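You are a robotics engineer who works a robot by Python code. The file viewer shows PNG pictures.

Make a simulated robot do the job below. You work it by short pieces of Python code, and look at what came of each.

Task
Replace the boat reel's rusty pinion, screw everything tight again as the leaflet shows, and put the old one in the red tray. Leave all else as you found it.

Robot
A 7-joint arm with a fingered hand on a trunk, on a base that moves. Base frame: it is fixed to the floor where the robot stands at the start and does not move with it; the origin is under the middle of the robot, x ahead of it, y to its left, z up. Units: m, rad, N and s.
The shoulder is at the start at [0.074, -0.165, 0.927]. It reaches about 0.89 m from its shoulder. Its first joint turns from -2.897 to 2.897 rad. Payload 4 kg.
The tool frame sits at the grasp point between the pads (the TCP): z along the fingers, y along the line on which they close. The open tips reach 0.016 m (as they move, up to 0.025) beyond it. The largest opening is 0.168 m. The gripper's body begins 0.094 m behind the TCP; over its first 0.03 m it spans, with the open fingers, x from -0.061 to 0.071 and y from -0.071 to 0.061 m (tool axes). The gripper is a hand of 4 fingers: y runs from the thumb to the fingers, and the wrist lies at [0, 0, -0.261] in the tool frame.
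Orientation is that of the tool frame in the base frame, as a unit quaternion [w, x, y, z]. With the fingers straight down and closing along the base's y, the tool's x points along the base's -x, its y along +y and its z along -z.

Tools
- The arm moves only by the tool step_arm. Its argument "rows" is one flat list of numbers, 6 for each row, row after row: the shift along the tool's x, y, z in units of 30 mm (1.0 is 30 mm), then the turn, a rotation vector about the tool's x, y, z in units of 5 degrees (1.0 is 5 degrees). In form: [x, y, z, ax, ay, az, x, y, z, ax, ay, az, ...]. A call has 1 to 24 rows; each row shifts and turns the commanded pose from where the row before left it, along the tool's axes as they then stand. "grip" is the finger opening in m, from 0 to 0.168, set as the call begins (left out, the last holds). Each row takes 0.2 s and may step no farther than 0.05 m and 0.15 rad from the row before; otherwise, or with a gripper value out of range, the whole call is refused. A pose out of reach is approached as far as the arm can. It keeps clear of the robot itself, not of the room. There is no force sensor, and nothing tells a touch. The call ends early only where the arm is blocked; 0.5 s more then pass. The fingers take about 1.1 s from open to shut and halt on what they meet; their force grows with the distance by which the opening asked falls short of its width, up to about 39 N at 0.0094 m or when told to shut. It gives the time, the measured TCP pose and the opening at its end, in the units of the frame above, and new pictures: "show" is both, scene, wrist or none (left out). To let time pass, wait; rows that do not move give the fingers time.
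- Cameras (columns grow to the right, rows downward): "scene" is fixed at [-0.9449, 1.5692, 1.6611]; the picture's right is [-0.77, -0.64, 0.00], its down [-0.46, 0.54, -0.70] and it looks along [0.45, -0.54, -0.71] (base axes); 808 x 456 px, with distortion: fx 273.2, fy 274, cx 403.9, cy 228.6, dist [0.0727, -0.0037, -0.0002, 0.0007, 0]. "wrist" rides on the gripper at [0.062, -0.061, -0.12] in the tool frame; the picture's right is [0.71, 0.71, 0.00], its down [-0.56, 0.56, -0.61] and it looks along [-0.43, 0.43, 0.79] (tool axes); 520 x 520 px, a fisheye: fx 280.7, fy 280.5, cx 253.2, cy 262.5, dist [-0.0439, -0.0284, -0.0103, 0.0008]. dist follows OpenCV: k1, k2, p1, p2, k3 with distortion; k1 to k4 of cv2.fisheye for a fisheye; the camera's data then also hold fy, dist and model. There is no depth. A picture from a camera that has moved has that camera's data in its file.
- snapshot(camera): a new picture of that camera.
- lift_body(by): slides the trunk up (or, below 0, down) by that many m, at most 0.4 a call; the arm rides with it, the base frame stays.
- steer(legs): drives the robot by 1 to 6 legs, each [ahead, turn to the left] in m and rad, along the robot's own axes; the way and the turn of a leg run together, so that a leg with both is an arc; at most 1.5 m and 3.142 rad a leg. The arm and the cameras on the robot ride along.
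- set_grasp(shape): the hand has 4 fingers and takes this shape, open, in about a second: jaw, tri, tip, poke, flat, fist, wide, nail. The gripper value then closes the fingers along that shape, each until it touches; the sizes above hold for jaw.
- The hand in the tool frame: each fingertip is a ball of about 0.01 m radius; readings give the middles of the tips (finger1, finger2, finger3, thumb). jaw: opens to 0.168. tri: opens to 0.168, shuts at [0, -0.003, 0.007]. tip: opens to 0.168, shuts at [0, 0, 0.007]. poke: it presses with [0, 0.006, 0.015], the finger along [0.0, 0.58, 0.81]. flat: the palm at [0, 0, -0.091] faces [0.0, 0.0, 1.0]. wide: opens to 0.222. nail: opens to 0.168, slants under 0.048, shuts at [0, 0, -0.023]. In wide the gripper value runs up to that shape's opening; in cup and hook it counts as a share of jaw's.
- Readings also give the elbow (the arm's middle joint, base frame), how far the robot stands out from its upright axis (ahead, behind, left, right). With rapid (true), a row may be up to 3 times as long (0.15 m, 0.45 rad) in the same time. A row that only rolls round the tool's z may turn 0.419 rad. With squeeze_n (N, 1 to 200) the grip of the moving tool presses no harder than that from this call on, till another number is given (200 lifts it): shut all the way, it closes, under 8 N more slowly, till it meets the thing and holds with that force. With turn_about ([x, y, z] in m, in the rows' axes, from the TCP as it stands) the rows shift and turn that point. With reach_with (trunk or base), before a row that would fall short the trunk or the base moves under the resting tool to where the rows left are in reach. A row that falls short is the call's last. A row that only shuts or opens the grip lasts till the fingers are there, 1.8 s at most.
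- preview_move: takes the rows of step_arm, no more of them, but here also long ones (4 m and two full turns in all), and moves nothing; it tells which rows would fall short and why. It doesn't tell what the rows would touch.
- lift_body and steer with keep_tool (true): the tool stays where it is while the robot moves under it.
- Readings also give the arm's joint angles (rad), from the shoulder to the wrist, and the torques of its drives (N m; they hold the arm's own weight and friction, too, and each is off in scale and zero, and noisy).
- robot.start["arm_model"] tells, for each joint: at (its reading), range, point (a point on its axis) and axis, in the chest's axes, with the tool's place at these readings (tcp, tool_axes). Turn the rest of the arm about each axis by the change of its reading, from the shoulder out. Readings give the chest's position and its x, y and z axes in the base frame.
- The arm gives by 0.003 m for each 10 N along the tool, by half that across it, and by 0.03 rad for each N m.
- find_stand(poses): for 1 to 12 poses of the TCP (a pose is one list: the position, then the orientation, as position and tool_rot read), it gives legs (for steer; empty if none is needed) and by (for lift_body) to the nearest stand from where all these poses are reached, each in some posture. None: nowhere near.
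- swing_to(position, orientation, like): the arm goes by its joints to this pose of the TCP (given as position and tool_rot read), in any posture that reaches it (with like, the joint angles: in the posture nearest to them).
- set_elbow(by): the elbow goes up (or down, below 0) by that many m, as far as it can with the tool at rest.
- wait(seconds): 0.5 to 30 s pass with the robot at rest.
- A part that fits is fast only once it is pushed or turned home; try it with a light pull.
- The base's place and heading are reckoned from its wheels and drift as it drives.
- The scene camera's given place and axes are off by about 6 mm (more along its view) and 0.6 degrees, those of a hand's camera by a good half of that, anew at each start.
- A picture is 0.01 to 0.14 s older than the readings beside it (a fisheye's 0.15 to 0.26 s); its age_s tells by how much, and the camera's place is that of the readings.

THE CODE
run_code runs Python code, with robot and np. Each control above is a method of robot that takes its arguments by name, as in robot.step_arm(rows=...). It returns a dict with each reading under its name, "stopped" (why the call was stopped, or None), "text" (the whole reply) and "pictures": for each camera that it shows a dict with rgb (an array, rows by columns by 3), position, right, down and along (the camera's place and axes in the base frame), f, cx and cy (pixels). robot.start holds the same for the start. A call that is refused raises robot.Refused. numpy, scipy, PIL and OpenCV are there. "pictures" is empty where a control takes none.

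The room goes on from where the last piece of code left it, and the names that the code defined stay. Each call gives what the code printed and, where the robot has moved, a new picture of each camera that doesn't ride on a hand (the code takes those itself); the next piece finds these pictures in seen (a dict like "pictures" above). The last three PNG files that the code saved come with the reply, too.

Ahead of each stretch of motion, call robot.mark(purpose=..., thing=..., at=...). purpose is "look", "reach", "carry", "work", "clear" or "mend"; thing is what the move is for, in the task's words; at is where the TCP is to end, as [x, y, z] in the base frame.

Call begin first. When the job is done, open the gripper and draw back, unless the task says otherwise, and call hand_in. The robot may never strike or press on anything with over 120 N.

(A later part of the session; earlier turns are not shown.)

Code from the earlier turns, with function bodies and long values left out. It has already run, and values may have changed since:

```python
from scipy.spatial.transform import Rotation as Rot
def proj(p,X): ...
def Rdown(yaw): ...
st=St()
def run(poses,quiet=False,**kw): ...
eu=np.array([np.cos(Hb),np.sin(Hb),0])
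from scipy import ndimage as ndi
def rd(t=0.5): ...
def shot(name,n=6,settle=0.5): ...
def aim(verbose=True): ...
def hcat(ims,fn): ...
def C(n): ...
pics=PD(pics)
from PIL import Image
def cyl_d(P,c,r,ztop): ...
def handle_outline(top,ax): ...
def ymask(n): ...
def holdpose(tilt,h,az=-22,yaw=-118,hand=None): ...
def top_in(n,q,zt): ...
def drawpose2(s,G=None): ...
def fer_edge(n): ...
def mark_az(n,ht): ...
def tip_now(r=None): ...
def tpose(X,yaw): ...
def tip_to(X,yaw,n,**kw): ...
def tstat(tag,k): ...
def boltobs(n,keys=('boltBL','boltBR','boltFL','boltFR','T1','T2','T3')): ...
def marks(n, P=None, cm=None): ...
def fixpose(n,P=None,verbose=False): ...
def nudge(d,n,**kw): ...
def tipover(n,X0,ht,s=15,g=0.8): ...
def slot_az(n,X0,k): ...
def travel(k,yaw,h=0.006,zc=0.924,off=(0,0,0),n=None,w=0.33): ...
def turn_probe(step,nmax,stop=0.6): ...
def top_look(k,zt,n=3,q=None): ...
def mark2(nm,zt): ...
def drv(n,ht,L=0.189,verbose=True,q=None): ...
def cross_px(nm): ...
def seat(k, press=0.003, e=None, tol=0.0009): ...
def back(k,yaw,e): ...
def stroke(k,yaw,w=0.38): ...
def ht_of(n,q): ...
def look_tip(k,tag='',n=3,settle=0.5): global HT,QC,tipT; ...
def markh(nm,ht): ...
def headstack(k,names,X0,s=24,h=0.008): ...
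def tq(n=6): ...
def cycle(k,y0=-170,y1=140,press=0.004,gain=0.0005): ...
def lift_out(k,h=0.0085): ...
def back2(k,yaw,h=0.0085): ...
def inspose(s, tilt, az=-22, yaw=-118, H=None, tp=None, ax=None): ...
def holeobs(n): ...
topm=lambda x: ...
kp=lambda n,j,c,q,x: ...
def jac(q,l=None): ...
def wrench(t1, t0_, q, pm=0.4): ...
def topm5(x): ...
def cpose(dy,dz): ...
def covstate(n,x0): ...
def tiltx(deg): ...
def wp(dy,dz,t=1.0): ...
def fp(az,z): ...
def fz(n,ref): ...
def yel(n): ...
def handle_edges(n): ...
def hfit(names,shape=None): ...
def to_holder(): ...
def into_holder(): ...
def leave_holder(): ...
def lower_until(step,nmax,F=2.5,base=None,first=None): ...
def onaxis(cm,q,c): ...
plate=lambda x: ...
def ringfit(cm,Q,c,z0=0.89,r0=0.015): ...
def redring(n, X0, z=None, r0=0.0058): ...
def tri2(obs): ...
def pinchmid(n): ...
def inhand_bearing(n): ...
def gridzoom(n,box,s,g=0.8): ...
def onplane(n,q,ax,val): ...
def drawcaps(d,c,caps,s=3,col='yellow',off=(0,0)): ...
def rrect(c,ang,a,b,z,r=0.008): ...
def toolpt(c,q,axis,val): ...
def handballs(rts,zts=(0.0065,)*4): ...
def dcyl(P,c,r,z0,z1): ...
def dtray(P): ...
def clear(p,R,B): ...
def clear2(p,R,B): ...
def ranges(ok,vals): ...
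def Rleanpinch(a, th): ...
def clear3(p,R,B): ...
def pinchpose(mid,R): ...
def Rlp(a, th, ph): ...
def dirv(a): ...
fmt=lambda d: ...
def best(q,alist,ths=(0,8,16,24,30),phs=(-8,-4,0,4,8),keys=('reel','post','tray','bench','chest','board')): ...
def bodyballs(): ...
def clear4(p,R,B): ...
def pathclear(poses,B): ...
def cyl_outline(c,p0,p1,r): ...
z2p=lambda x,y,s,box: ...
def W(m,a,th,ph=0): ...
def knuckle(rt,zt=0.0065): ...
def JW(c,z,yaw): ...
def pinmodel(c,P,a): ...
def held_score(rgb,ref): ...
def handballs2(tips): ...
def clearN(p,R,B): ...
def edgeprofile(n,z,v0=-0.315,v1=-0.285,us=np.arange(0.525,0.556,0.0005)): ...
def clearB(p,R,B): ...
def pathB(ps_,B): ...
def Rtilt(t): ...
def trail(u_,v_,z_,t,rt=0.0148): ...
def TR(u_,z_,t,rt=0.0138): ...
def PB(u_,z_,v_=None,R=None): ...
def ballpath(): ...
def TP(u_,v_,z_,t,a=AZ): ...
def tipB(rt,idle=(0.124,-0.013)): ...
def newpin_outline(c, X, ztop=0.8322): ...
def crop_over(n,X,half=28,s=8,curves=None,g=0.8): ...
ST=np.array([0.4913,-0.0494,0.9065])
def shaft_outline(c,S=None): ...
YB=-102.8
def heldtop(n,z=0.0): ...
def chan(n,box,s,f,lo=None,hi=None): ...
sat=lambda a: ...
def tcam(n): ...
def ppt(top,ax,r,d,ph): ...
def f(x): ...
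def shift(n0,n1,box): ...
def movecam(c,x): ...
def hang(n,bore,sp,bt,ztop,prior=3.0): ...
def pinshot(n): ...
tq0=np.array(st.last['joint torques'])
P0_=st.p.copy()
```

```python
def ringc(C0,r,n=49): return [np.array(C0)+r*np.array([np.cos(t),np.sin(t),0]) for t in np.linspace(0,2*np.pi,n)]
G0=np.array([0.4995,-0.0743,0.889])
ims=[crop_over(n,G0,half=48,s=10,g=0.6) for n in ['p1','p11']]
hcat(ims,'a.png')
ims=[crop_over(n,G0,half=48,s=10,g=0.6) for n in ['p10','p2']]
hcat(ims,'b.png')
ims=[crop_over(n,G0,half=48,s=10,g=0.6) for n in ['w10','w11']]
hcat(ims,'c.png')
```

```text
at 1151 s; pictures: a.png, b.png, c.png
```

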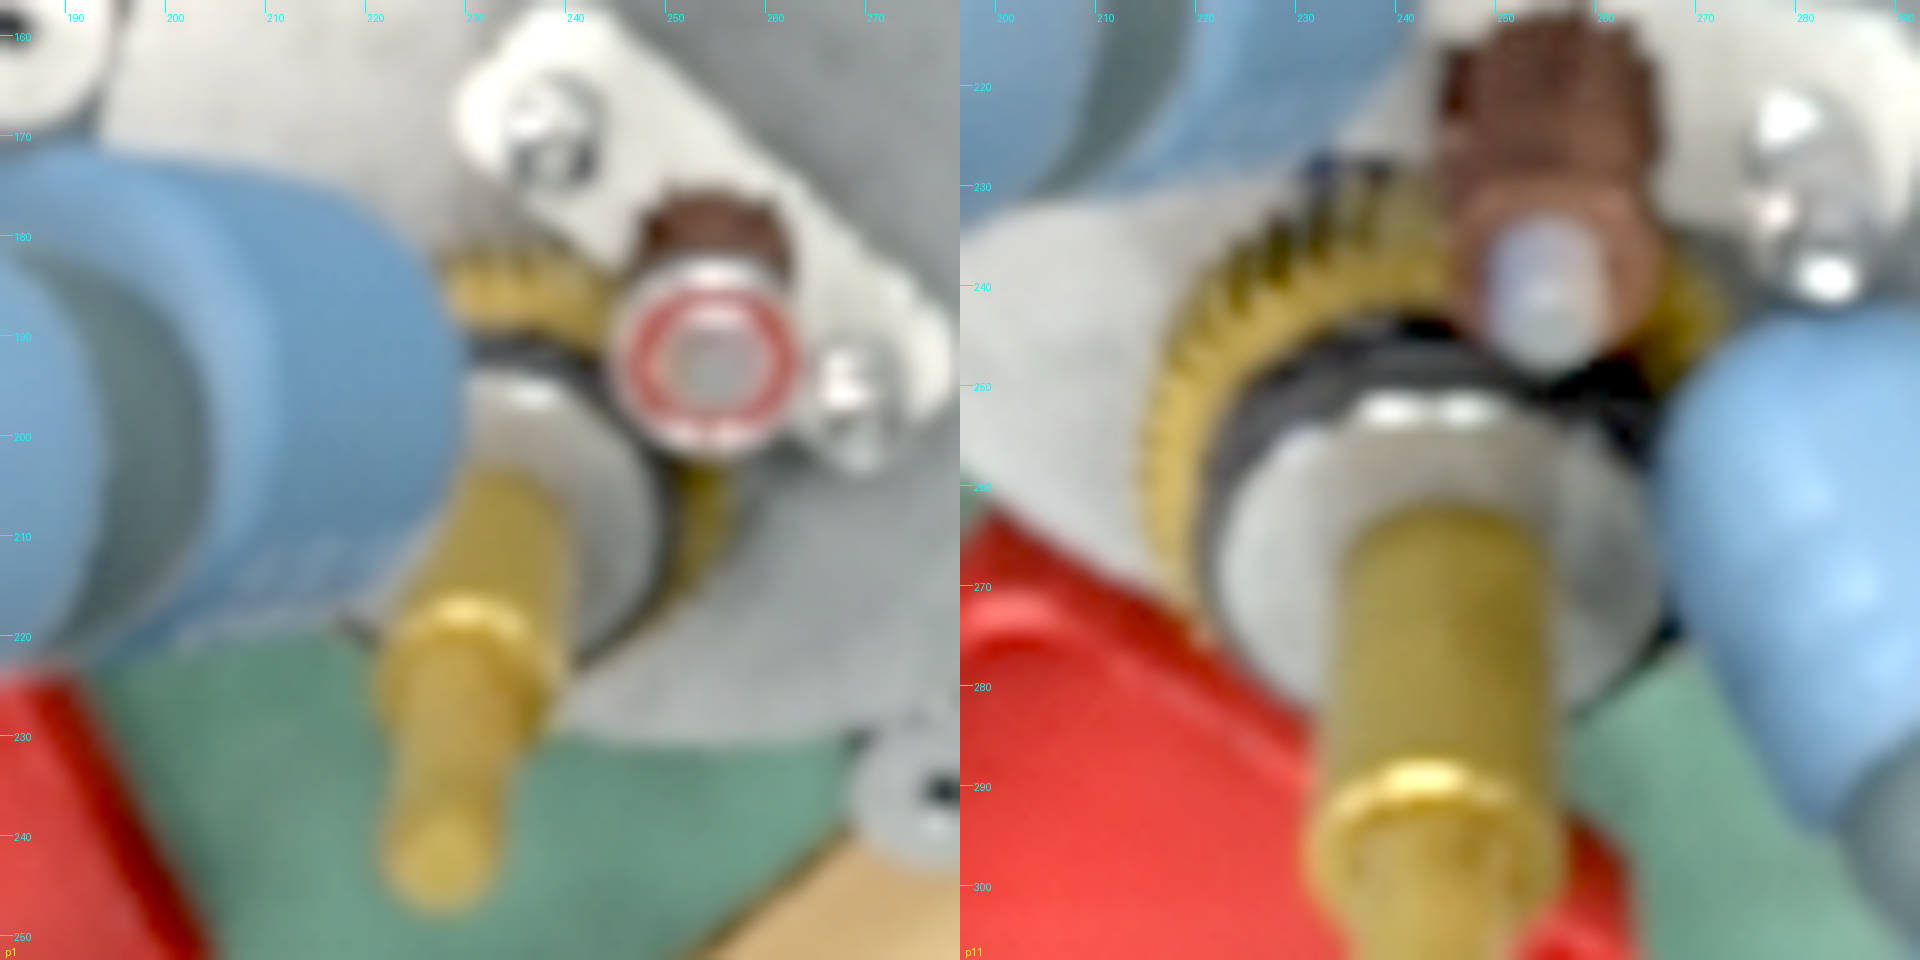

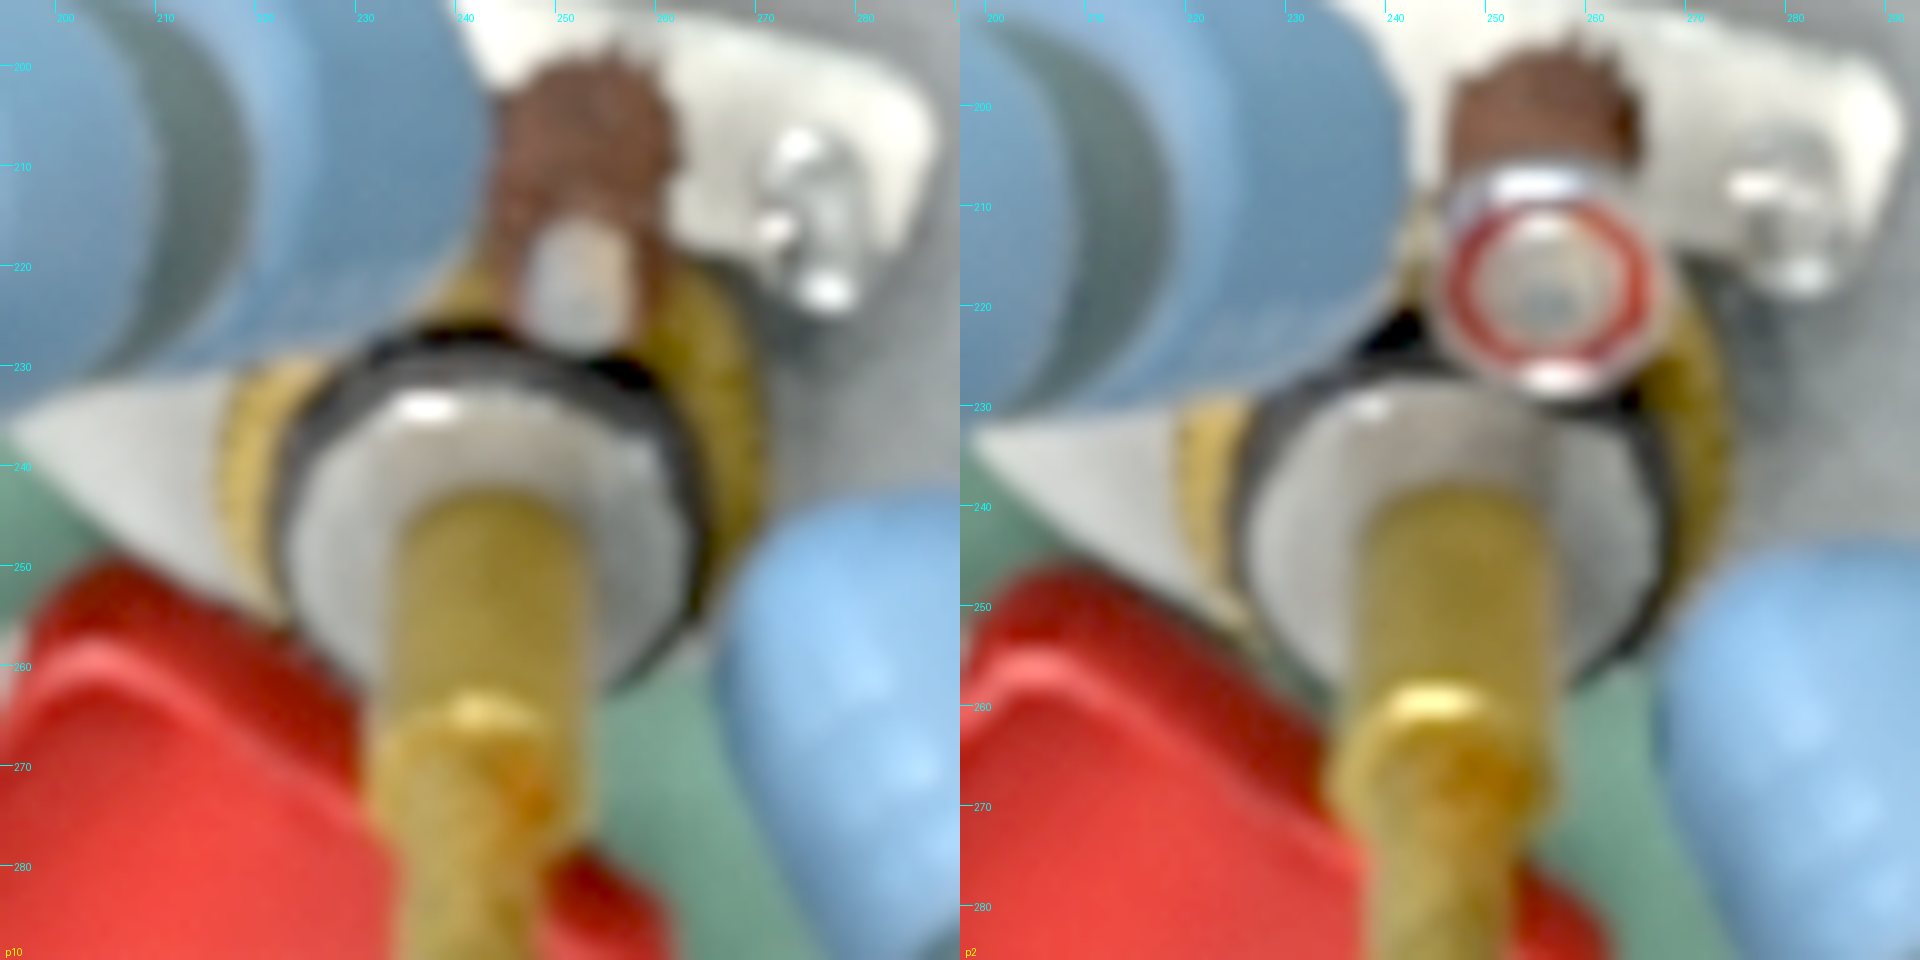

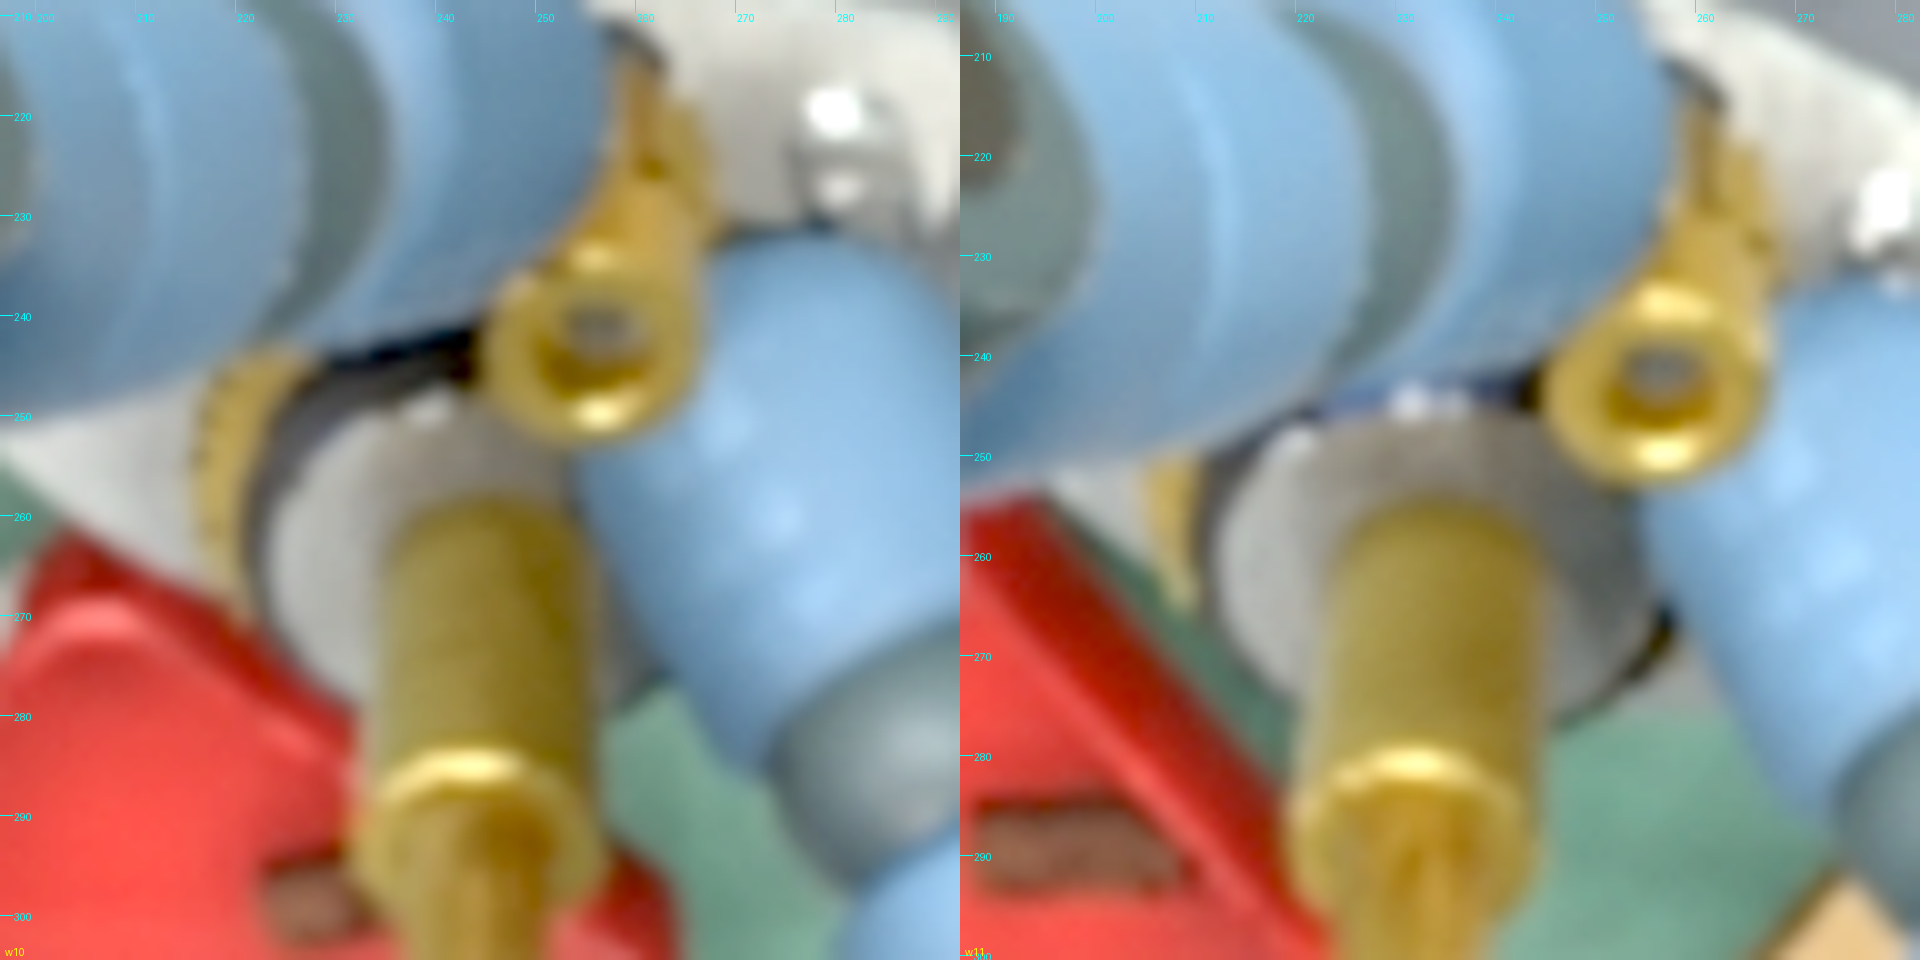

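```python
away=np.array([np.cos(np.radians(108.2)),np.sin(np.radians(108.2)),0]); P1_=st.p.copy()
for i,dy in enumerate((12,8,4,0)):
    r=run([(P1_+away*min(0.0007*(i+1),0.0014)+[0,0,0.0003],Rdown(YB+dy))],quiet=True); st.yaw=YB+dy
    w_=wrench(r['joint torques'],tq0,r['joint angles'],pm=0.15)[0]; print(dy,r['position'],w_,r['fingertips'][1],r['fingertips'][3])
S=pinshot('w12'); print(wrench(st.last['joint torques'],tq0,st.last['joint angles'],pm=0.15)[0])
```

```text
12 [0.4906, -0.0473, 0.9113] [-1.    0.93 -7.01  0.14 -0.16 -0.  ] [-0.0001, 0.013, 0.0066] [0.0, -0.0119, 0.0068]
8 [0.4902, -0.0469, 0.9125] [-2.07  1.49 -6.17  0.07 -0.14 -0.01] [-0.0001, 0.013, 0.0066] [0.0, -0.0119, 0.0068]
4 [0.4902, -0.0471, 0.9127] [-0.73  0.53 -3.72  0.   -0.04  0.02] [-0.0001, 0.013, 0.0066] [0.0, -0.0119, 0.0068]
0 [0.4901, -0.0469, 0.9127] [-1.87  1.75 -4.48 -0.09 -0.11 -0.03] [-0.0001, 0.013, 0.0066] [0.0, -0.0119, 0.0068]
w12 tcp [ 0.4906 -0.0484  0.9117] cmd [ 0.4905 -0.0461  0.9104] shaft top in tool [-0.56  1.03  5.2 ] bore px [255.8 244.2] tips [-0.0001, 0.013, 0.0066] [0.0, -0.0119, 0.0068]
[-1.86  1.37 -3.54  0.01 -0.06  0.01]
at 1154 s; pictures: scene, a.png
```

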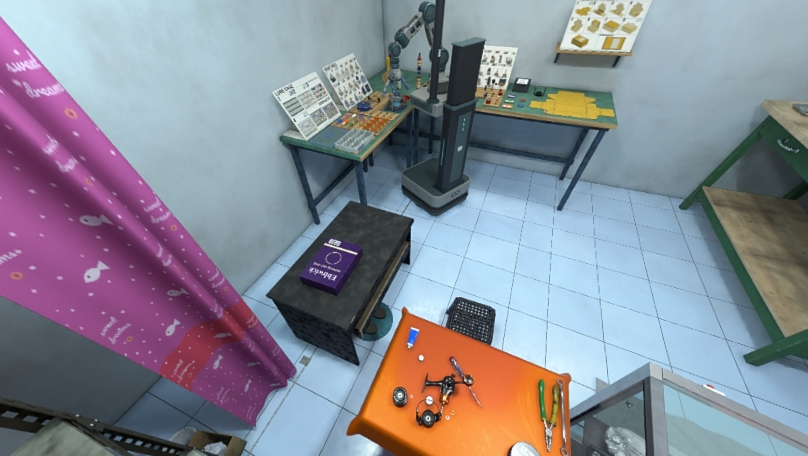

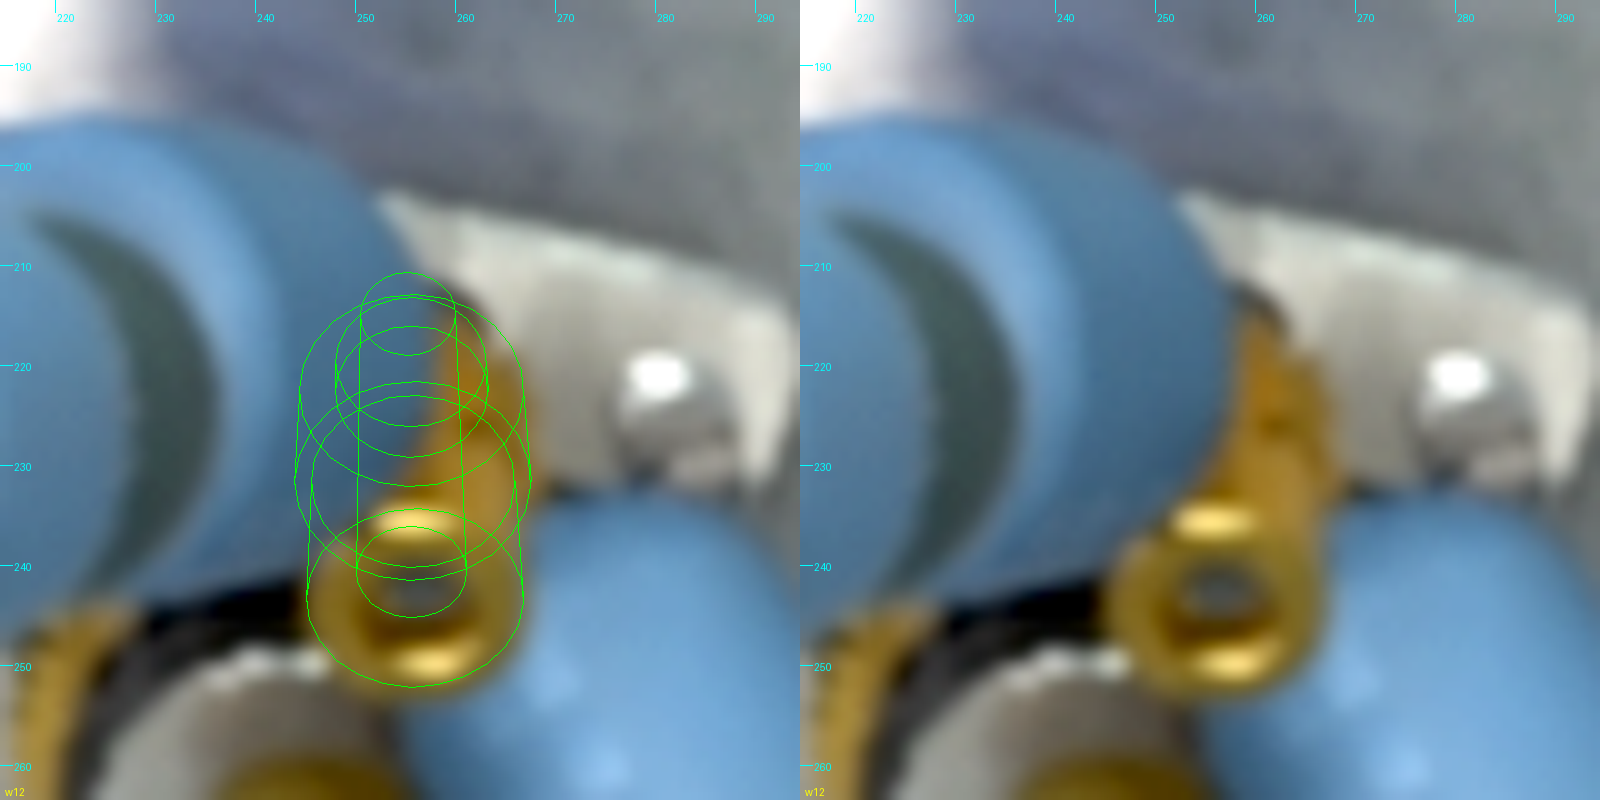

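```python
for n,ref in [('p3','p2'),('p4','p2'),('p5','p2'),('p11','p10'),('p12','p10'),('p13','p10'),('p14','p10'),('w9','w7'),('w10','w7'),('w11','w7'),('w12','w7')]:
    l=pics[n]['last']; c=C(n); f_=np.array(l['fingertips']); W_=c['tcp']+f_@c['Rt'].T
    print(n,np.round(c['tcp'],4),f_[1],f_[3],'tip z',np.round(W_[[1,3],2],4),wrench(l['joint torques'],np.array(pics[ref]['last']['joint torques']),l['joint angles'],pm=0.15)[0])
SPR=[np.array([0.4913,-0.0494,0.894])+s_*0.017*eu for s_ in(1,-1)]
def spr_out(c): 
    o=[]
    for P_ in SPR: o+=cyl_outline(c,P_,P_-[0,0,0.013],0.003)
    return o
ims=[crop_over(n,np.array([0.4913,-0.0494,0.888]),half=40,s=8,curves=spr_out) for n in ['p1','w5','p11']]
hcat(ims,'a.png')
ims=[crop_over(n,np.array([0.4913,-0.0494,0.888]),half=40,s=8) for n in ['p1','w5','p11']]
hcat(ims,'b.png')
```

```text
p3 [ 0.4903 -0.0493  0.9101] [-0.0004  0.0238  0.007 ] [-0.0007 -0.0232  0.0055] tip z [0.9033 0.9045] [-0.15 -0.2   1.02  0.02 -0.06  0.03]
p4 [ 0.4915 -0.0491  0.91  ] [0.0003 0.0128 0.0056] [-0.0007 -0.0123  0.0051] tip z [0.9044 0.9048] [-1.41  3.06  1.69 -0.09 -0.22  0.1 ]
p5 [ 0.4908 -0.0477  0.9321] [-0.0004  0.0133  0.007 ] [-0.0002 -0.0127  0.0061] tip z [0.9251 0.926 ] [ 0.01  0.42 -0.51 -0.09 -0.01  0.01]
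p11 [ 0.4914 -0.0488  0.9087] [-0.0006  0.0234  0.0068] [-0.0003 -0.0232  0.0075] tip z [0.9019 0.9011] [-0.47 -0.37 -0.17  0.08 -0.07 -0.02]
p12 [ 0.4915 -0.049   0.9083] [-0.0004  0.0119  0.0064] [ 0.0006 -0.011   0.0064] tip z [0.902  0.9019] [  1.32   2.5  -17.79  -0.07   0.07   0.09]
p13 [ 0.4921 -0.0488  0.9187] [-0.0005  0.0106  0.0057] [-0.0003 -0.0098  0.0054] tip z [0.913  0.9133] [ 0.1   0.12 -1.34  0.03  0.01 -0.02]
p14 [ 0.4912 -0.0481  0.9384] [-0.0005  0.0106  0.0057] [-0.0003 -0.0098  0.0054] tip z [0.9327 0.9329] [-0.15  0.46 -2.07 -0.08  0.03 -0.02]
w9 [ 0.4906 -0.0492  0.9217] [-0.0001  0.013   0.0066] [-0.0002 -0.0132  0.0071] tip z [0.9151 0.9146] [-0.9  -0.53  0.73  0.1  -0.06  0.01]
w10 [ 0.4912 -0.0489  0.9118] [-0.0001  0.013   0.0066] [ 0.     -0.0119  0.0068] tip z [0.9052 0.905 ] [ 0.12  0.91 -8.65 -0.05  0.02 -0.  ]
w11 [ 0.4911 -0.0495  0.9116] [-0.0001  0.013   0.0066] [ 0.     -0.0119  0.0068] tip z [0.905  0.9048] [ 0.69 -0.04 -5.99 -0.01  0.02 -0.02]
w12 [ 0.4906 -0.0484  0.9117] [-0.0001  0.013   0.0066] [ 0.     -0.0119  0.0068] tip z [0.9052 0.9048] [-1.86  1.37 -3.54  0.01 -0.06  0.01]
at 1154 s; pictures: a.png, b.png
```

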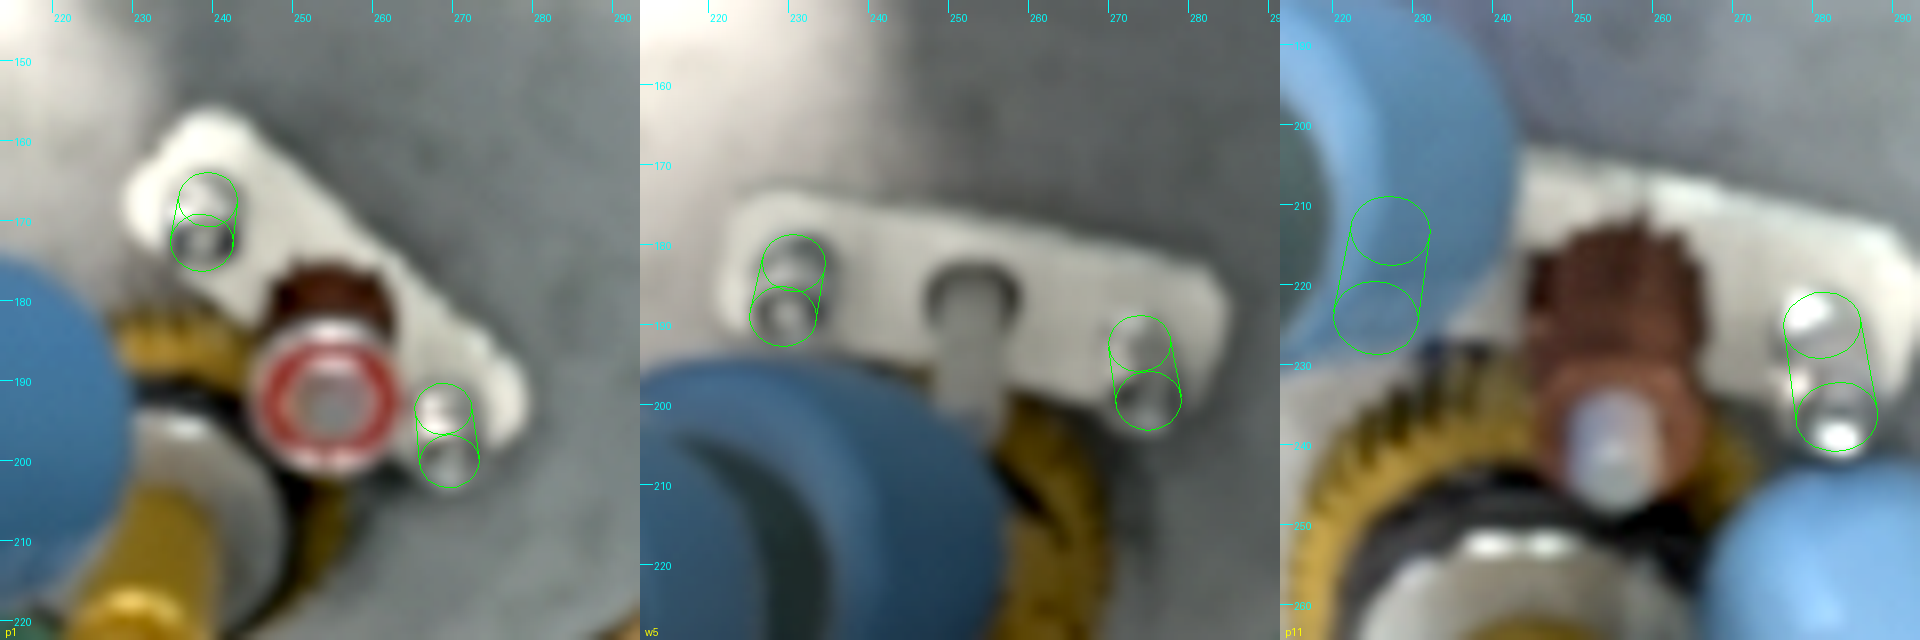

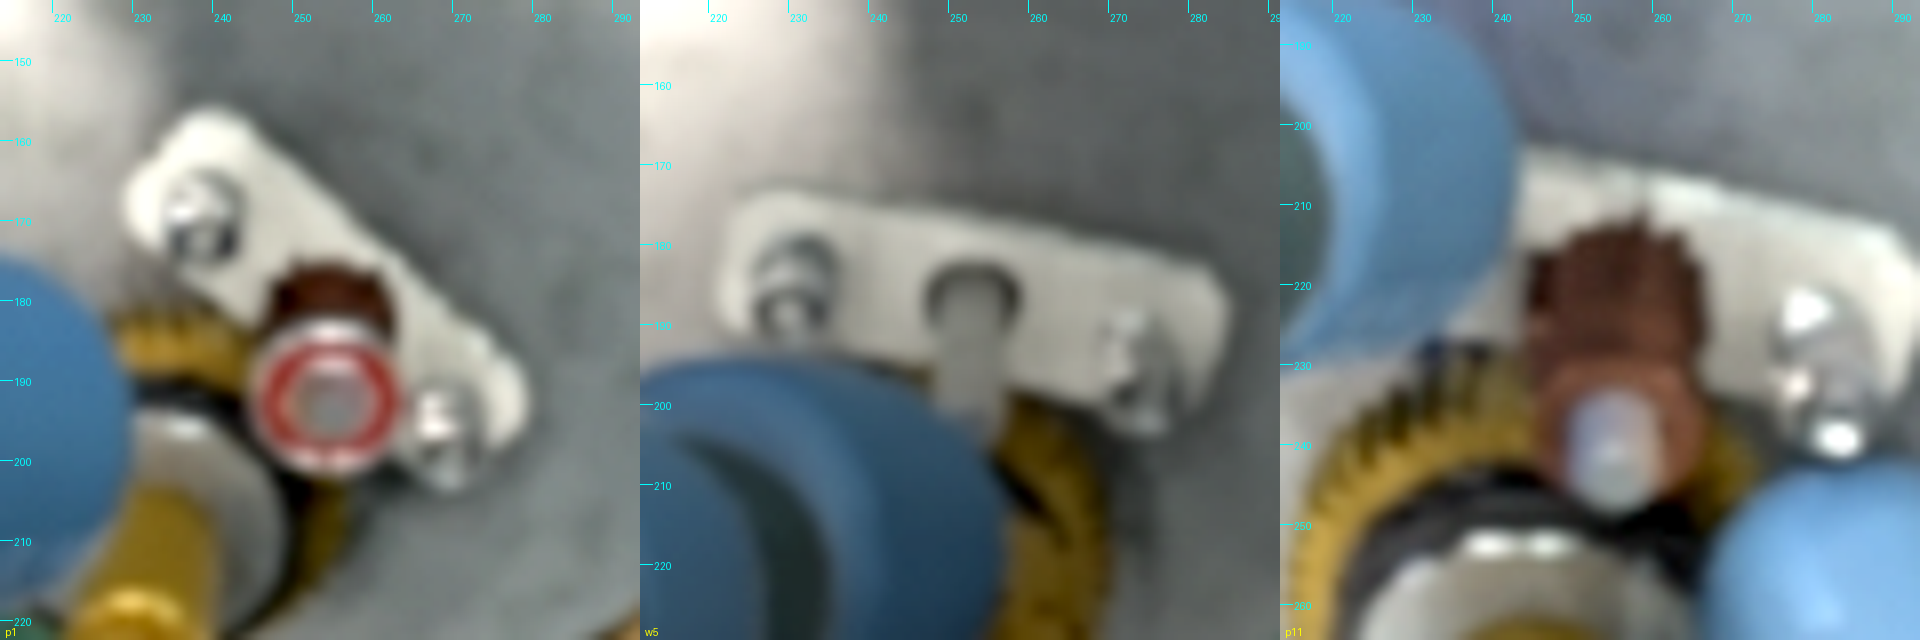

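```python
aim(True)
def tilted(yaw,deg,az):
    # the hand's -z (fingers) leaning towards azimuth az by deg
    k=np.array([np.sin(np.radians(az)),-np.cos(np.radians(az)),0]); return Rot.from_rotvec(k*np.radians(deg)).as_matrix()@Rdown(yaw)
Rk=tilted(YB+10,2.5,108.2); print(Rk[:,2])
midc=P1_.copy(); midc[2]=0; midc=midc+away*0.0006
def pk(ztcp,R_): return (midc+[0,0,ztcp-0.0068]-R_@np.array([0,0,0.0068]),R_)
r=run([pk(0.9125,Rdown(YB)),pk(0.9136,tilted(YB+3,1,108.2)),pk(0.9136,Rk),pk(0.9136,Rk)],quiet=True); st.yaw=YB+10
print(r['position'],wrench(r['joint torques'],tq0,r['joint angles'],pm=0.15)[0])
r=run([pk(0.9124,Rk),pk(0.9112,Rk),pk(0.9100,Rk)],quiet=True)
print(r['position'],wrench(r['joint torques'],tq0,r['joint angles'],pm=0.15)[0])
S=pinshot('w13'); print(wrench(st.last['joint torques'],tq0,st.last['joint angles'],pm=0.15)[0])
```

```text
aim-tracked mm [ 0.  -0.4 -0. ]
[-0.0136  0.0414 -0.999 ]
[0.4906, -0.0475, 0.9133] [-0.7   0.52  0.63  0.27  0.08  0.03]
[0.4906, -0.0474, 0.9123] [-0.03  3.41 -6.75 -0.1   0.08 -0.02]
w13 tcp [ 0.4911 -0.0486  0.9118] cmd [ 0.4908 -0.0471  0.91  ] shaft top in tool [-0.78  0.53  5.28] bore px [255.  244.2] tips [-0.0001, 0.013, 0.0066] [0.0, -0.0119, 0.0068]
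[-0.5   3.17 -6.22 -0.03 -0.04  0.02]
at 1156 s; pictures: scene, a.png
```

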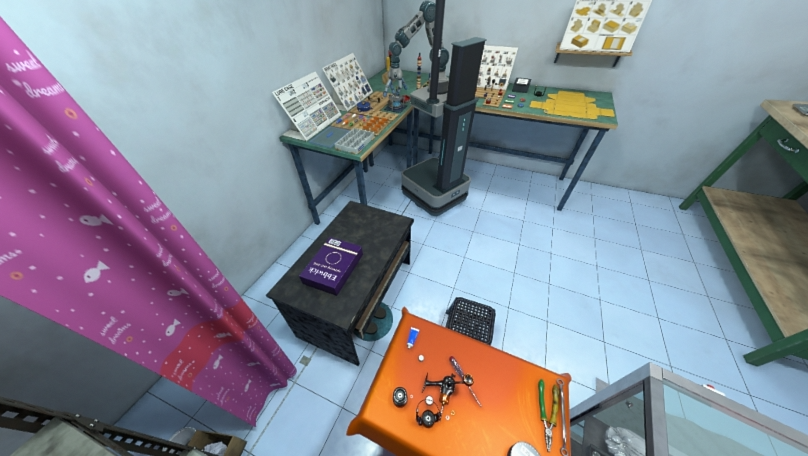

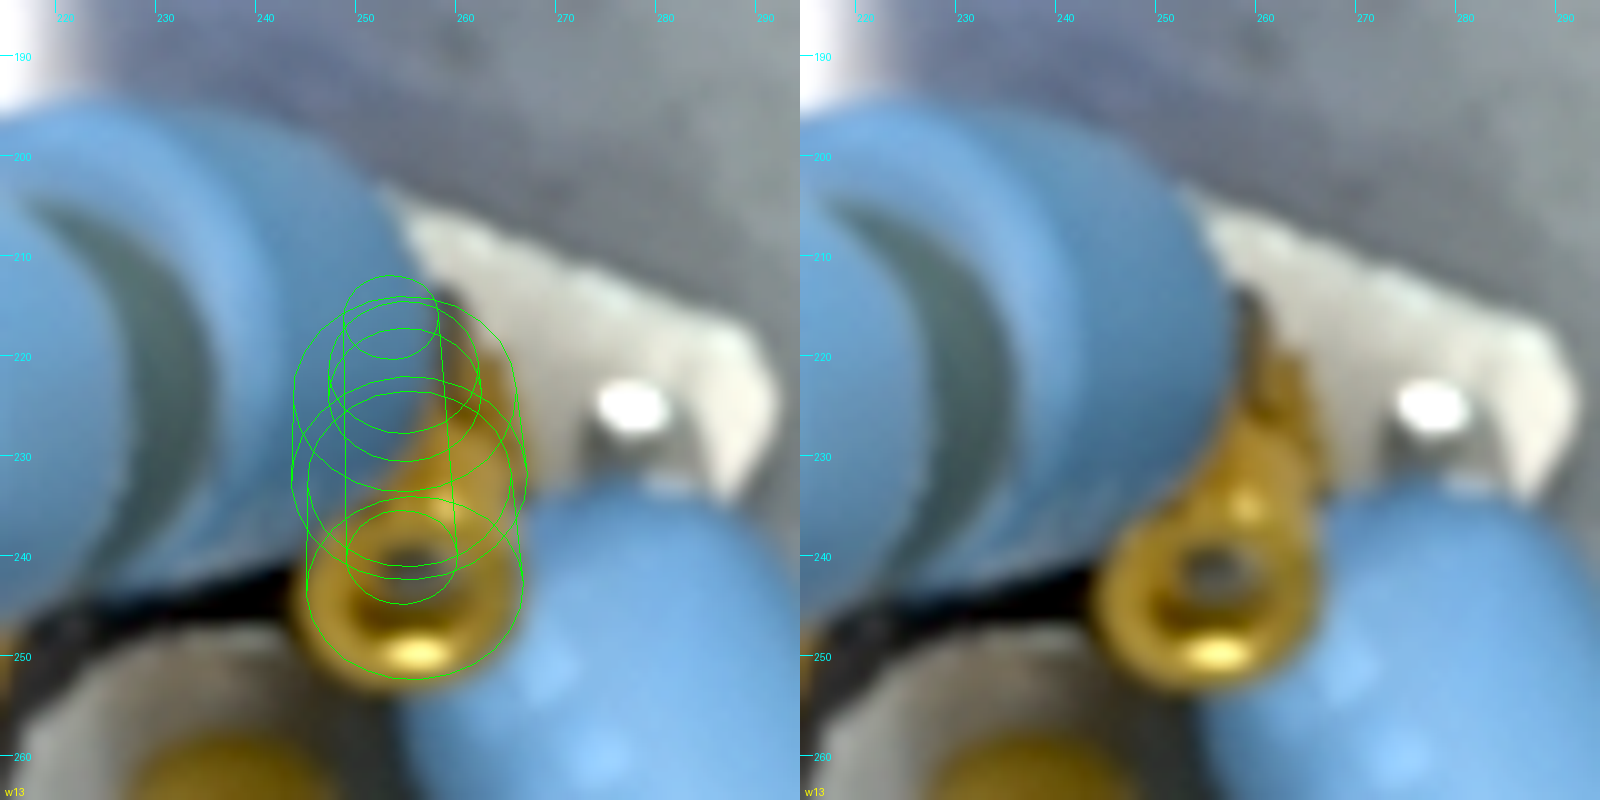

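```python
midc=P1_.copy(); midc[2]=0
for i,dy in enumerate((14,18,21,24,27,30,33)):
    r=run([pk(0.9104,tilted(YB+dy,max(2.5-1.25*(i+1),0),108.2))],quiet=True); st.yaw=YB+dy
    w_=wrench(r['joint torques'],tq0,r['joint angles'],pm=0.15)[0]; print(dy,r['position'],w_,r['fingertips'][1],r['fingertips'][3])
    if w_[2]>-2: break
S=pinshot('w14'); print(wrench(st.last['joint torques'],tq0,st.last['joint angles'],pm=0.15)[0])
crop_over('w14',G0,half=55,s=9,g=0.6).save('b.png')
```

```text
14 [0.4908, -0.0473, 0.9121] [ 0.95  1.04 -6.49  0.1  -0.05  0.06] [-0.0001, 0.013, 0.0066] [0.0, -0.0119, 0.0068]
18 [0.4904, -0.047, 0.9121] [-0.84  1.64 -6.37 -0.12  0.02  0.02] [-0.0001, 0.013, 0.0066] [0.0, -0.0119, 0.0068]
21 [0.4905, -0.0462, 0.9126] [ 0.04 -1.62 -6.83  0.18  0.03  0.09] [-0.0001, 0.013, 0.0066] [0.0, -0.0119, 0.0068]
24 [0.4912, -0.0474, 0.9117] [-0.51  0.24 -6.95 -0.04 -0.01  0.05] [-0.0001, 0.013, 0.0066] [0.0, -0.0119, 0.0068]
27 [0.4912, -0.0471, 0.9113] [-0.05  1.42 -6.1  -0.12  0.08  0.05] [-0.0001, 0.013, 0.0066] [0.0, -0.0119, 0.0068]
30 [0.4914, -0.0472, 0.9113] [ 1.28  0.11 -6.4  -0.03  0.02  0.07] [-0.0001, 0.013, 0.0066] [0.0, -0.0119, 0.0068]
33 [0.491, -0.0469, 0.9107] [ 0.38  1.51 -6.61  0.03  0.03  0.05] [-0.0001, 0.013, 0.0066] [0.0, -0.0119, 0.0068]
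w14 tcp [ 0.4908 -0.0487  0.9111] cmd [ 0.4909 -0.0474  0.9104] shaft top in tool [-0.74  0.41  4.61] bore px [254.4 244.7] tips [-0.0001, 0.013, 0.0066] [0.0, -0.0119, 0.0068]
[ 0.42  1.46 -6.07 -0.07 -0.02  0.04]
at 1160 s; pictures: scene, a.png, b.png
```

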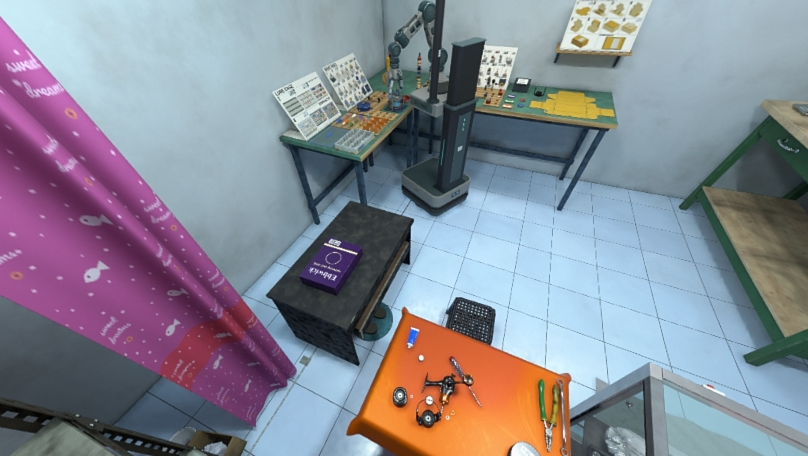

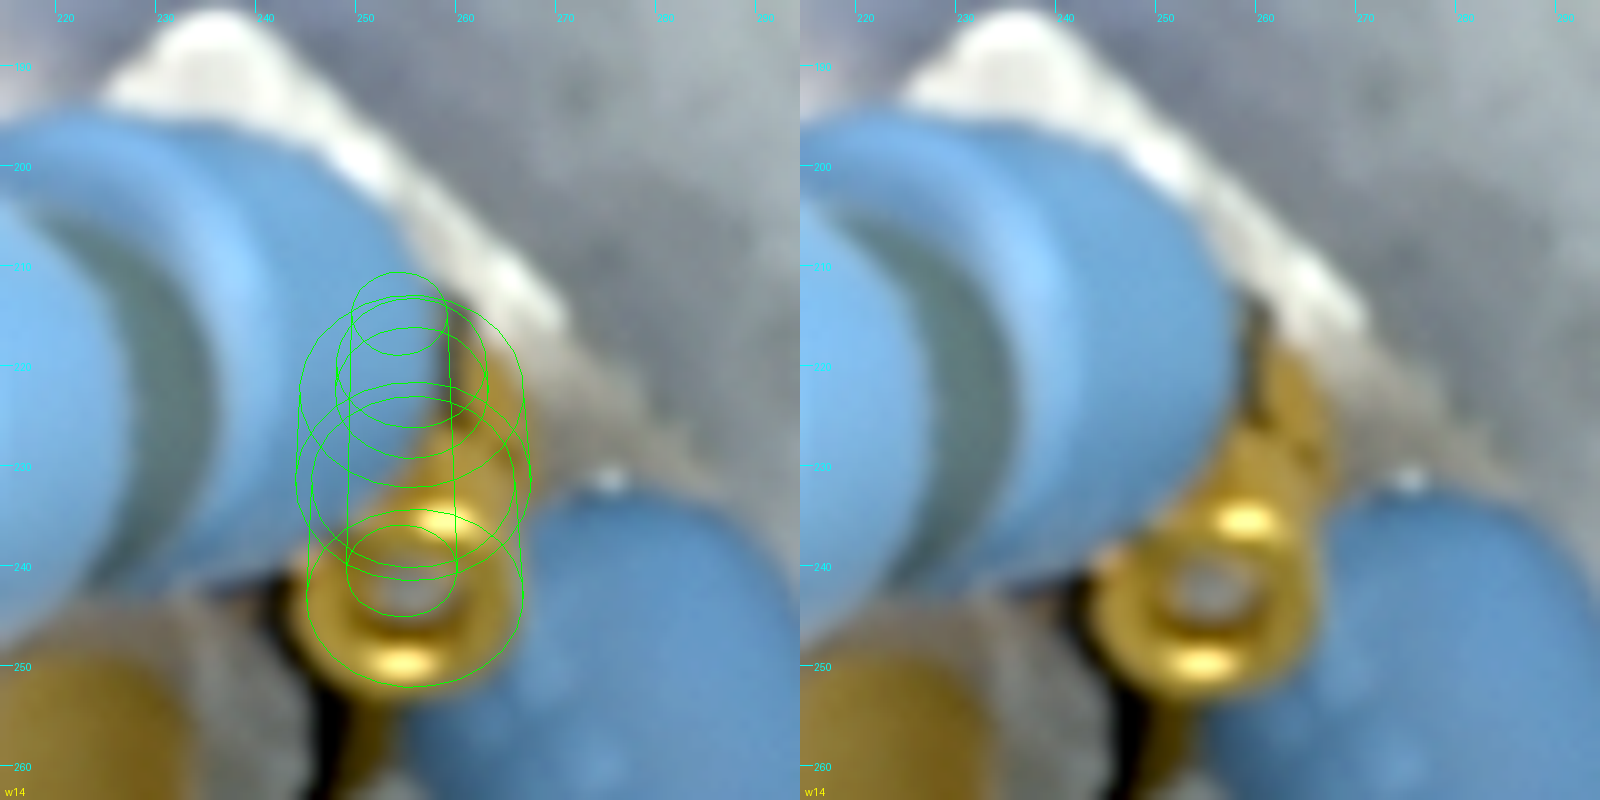

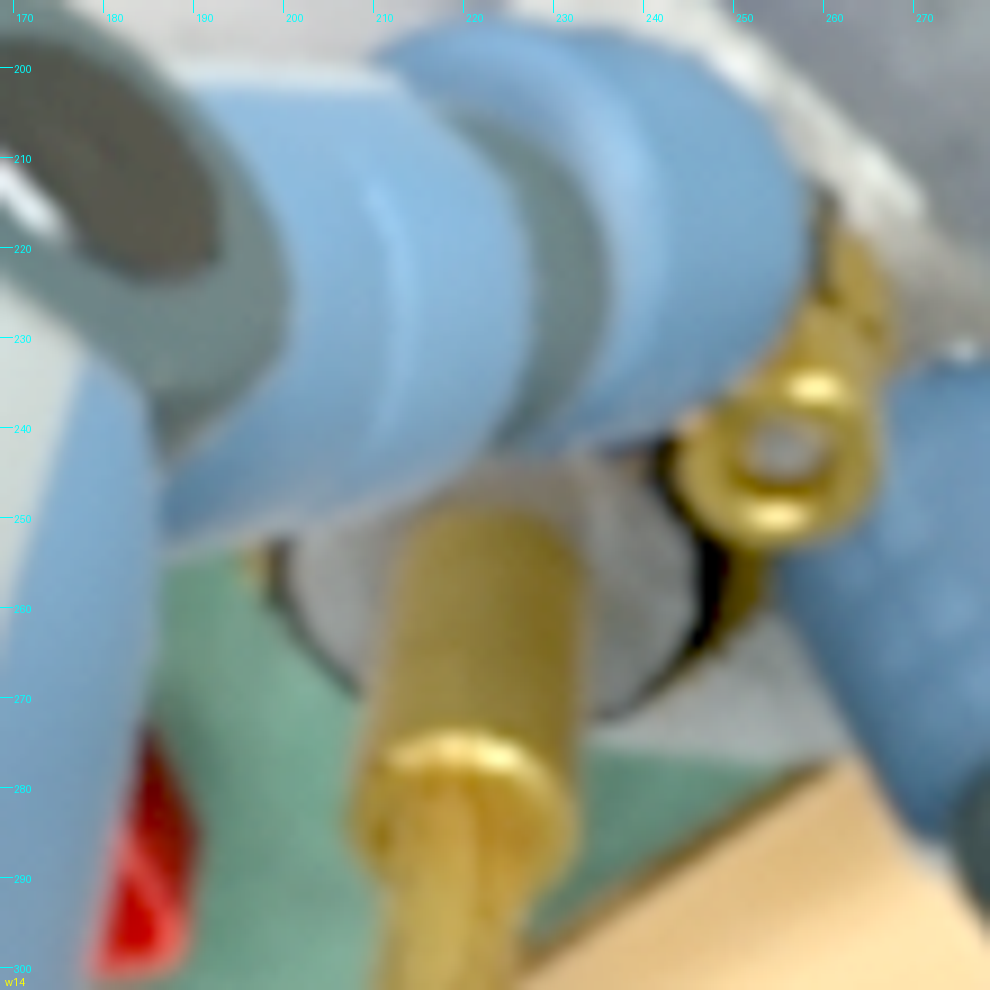

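```python
aim(True); P0_=st.p.copy()
r=run([(P0_+[0,0,0.0012],st.R),(P0_+[0,0,0.002],st.R),(P0_+[0,0,0.003],st.R),(P0_+[0,0,0.004],st.R)],grip=0.024,quiet=True)
r=rd(0.5)
shot('w15'); fixpose('w15'); c=C('w15'); print(c['tcp'],st.last['grip_width'],st.last['fingertips'],wrench(st.last['joint torques'],tq0,st.last['joint angles'],pm=0.15)[0])
SEAT=np.array([0.4913,-0.0494,0.9015])
hcat([crop_over('w15',SEAT-[0,0,0.008],half=40,s=10,curves=lambda c:newpin_outline(c,SEAT,0.9015)+shaft_outline(c)),crop_over('w15',SEAT-[0,0,0.008],half=40,s=10)],'a.png')
```

```text
aim-tracked mm [ 0.3 -0.4  0. ]
[ 0.4907 -0.0487  0.9136] 0.0227 [[0.1239, -0.0002, -0.0115], [0.0005, 0.0223, 0.0071], [-0.1241, 0.0003, -0.0127], [0.0007, -0.0228, 0.0077]] [-0.05 -0.46 -0.77  0.06 -0.02  0.06]
at 1163 s; pictures: scene, a.png
```

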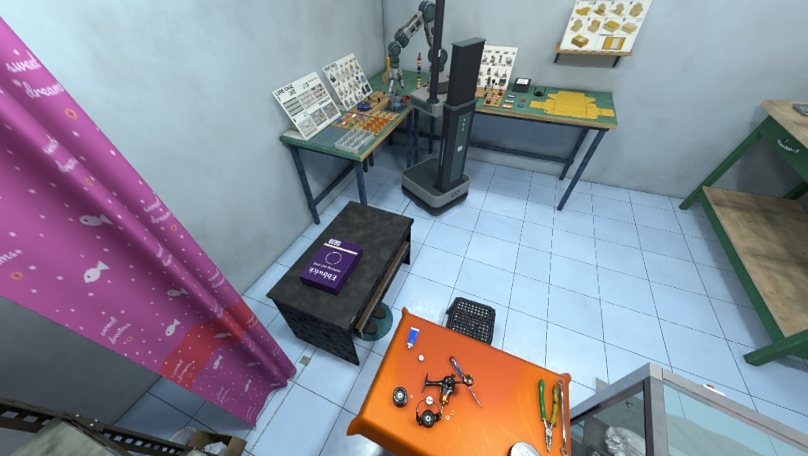

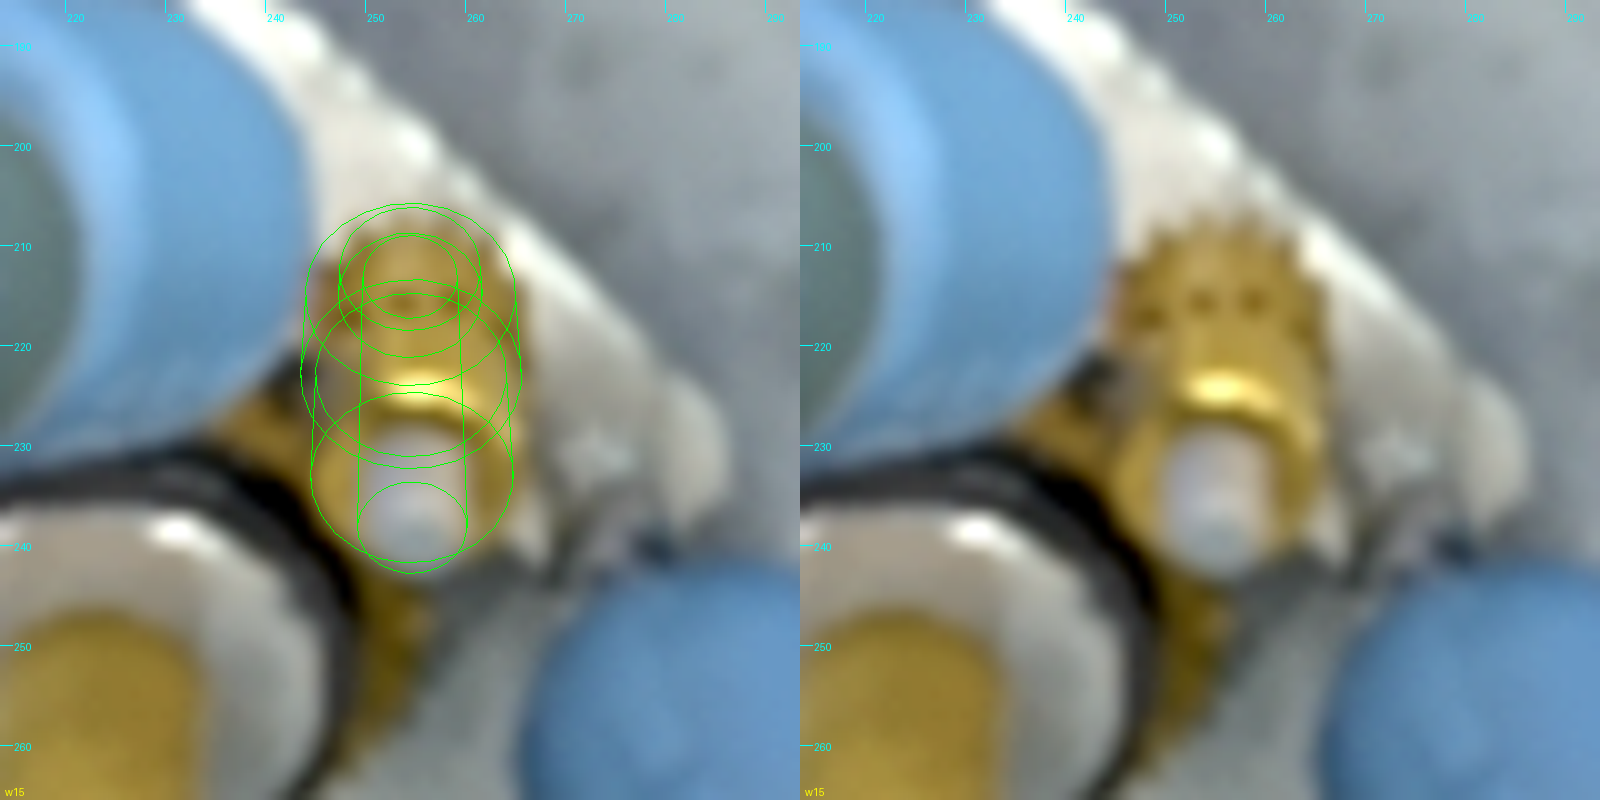

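```python
import matplotlib
for n in ('p10','p11','w15'):
    c=C(n); zs=np.arange(0.890,0.917,0.0002); d_=c['position']-ST; d_[2]=0; d_/=np.linalg.norm(d_)
    a=pics[n]['rgb'].astype(float); g=a[...,2]/(a.sum(2)+10)
    side=np.cross(d_,[0,0,1])
    prof=lambda sgn:np.mean([ndi.map_coordinates(a[...,2],proj(c,np.array([[ST[0],ST[1],z] for z in zs])+sgn*0.003*d_+side*o).T[::-1],order=3) for o in(-0.0005,0,0.0005)],0)
    pn,pf=prof(1),prof(-1); gn=np.gradient(pn); gf=np.gradient(pf)
    m=(zs>0.897)&(zs<0.905); m2=(zs>0.903)&(zs<0.911)
    cen=lambda w,mm:(lambda k:(zs[k]*w[k]).sum()/w[k].sum())(mm&(w>0.5*w[mm].max()))
    z1,z2=cen(gn,m),cen(-gf,m2); print(n,'junction',round(z1,5),'shaft top',round(z2,5),'protrusion mm',round((z2-z1)*1000,2))
```

```text
Traceback (most recent call last):
  File "code380", line 1, in <module>
    import matplotlib
ModuleNotFoundError: No module named 'matplotlib'
at 1163 s; pictures: none, as the robot has not moved
```

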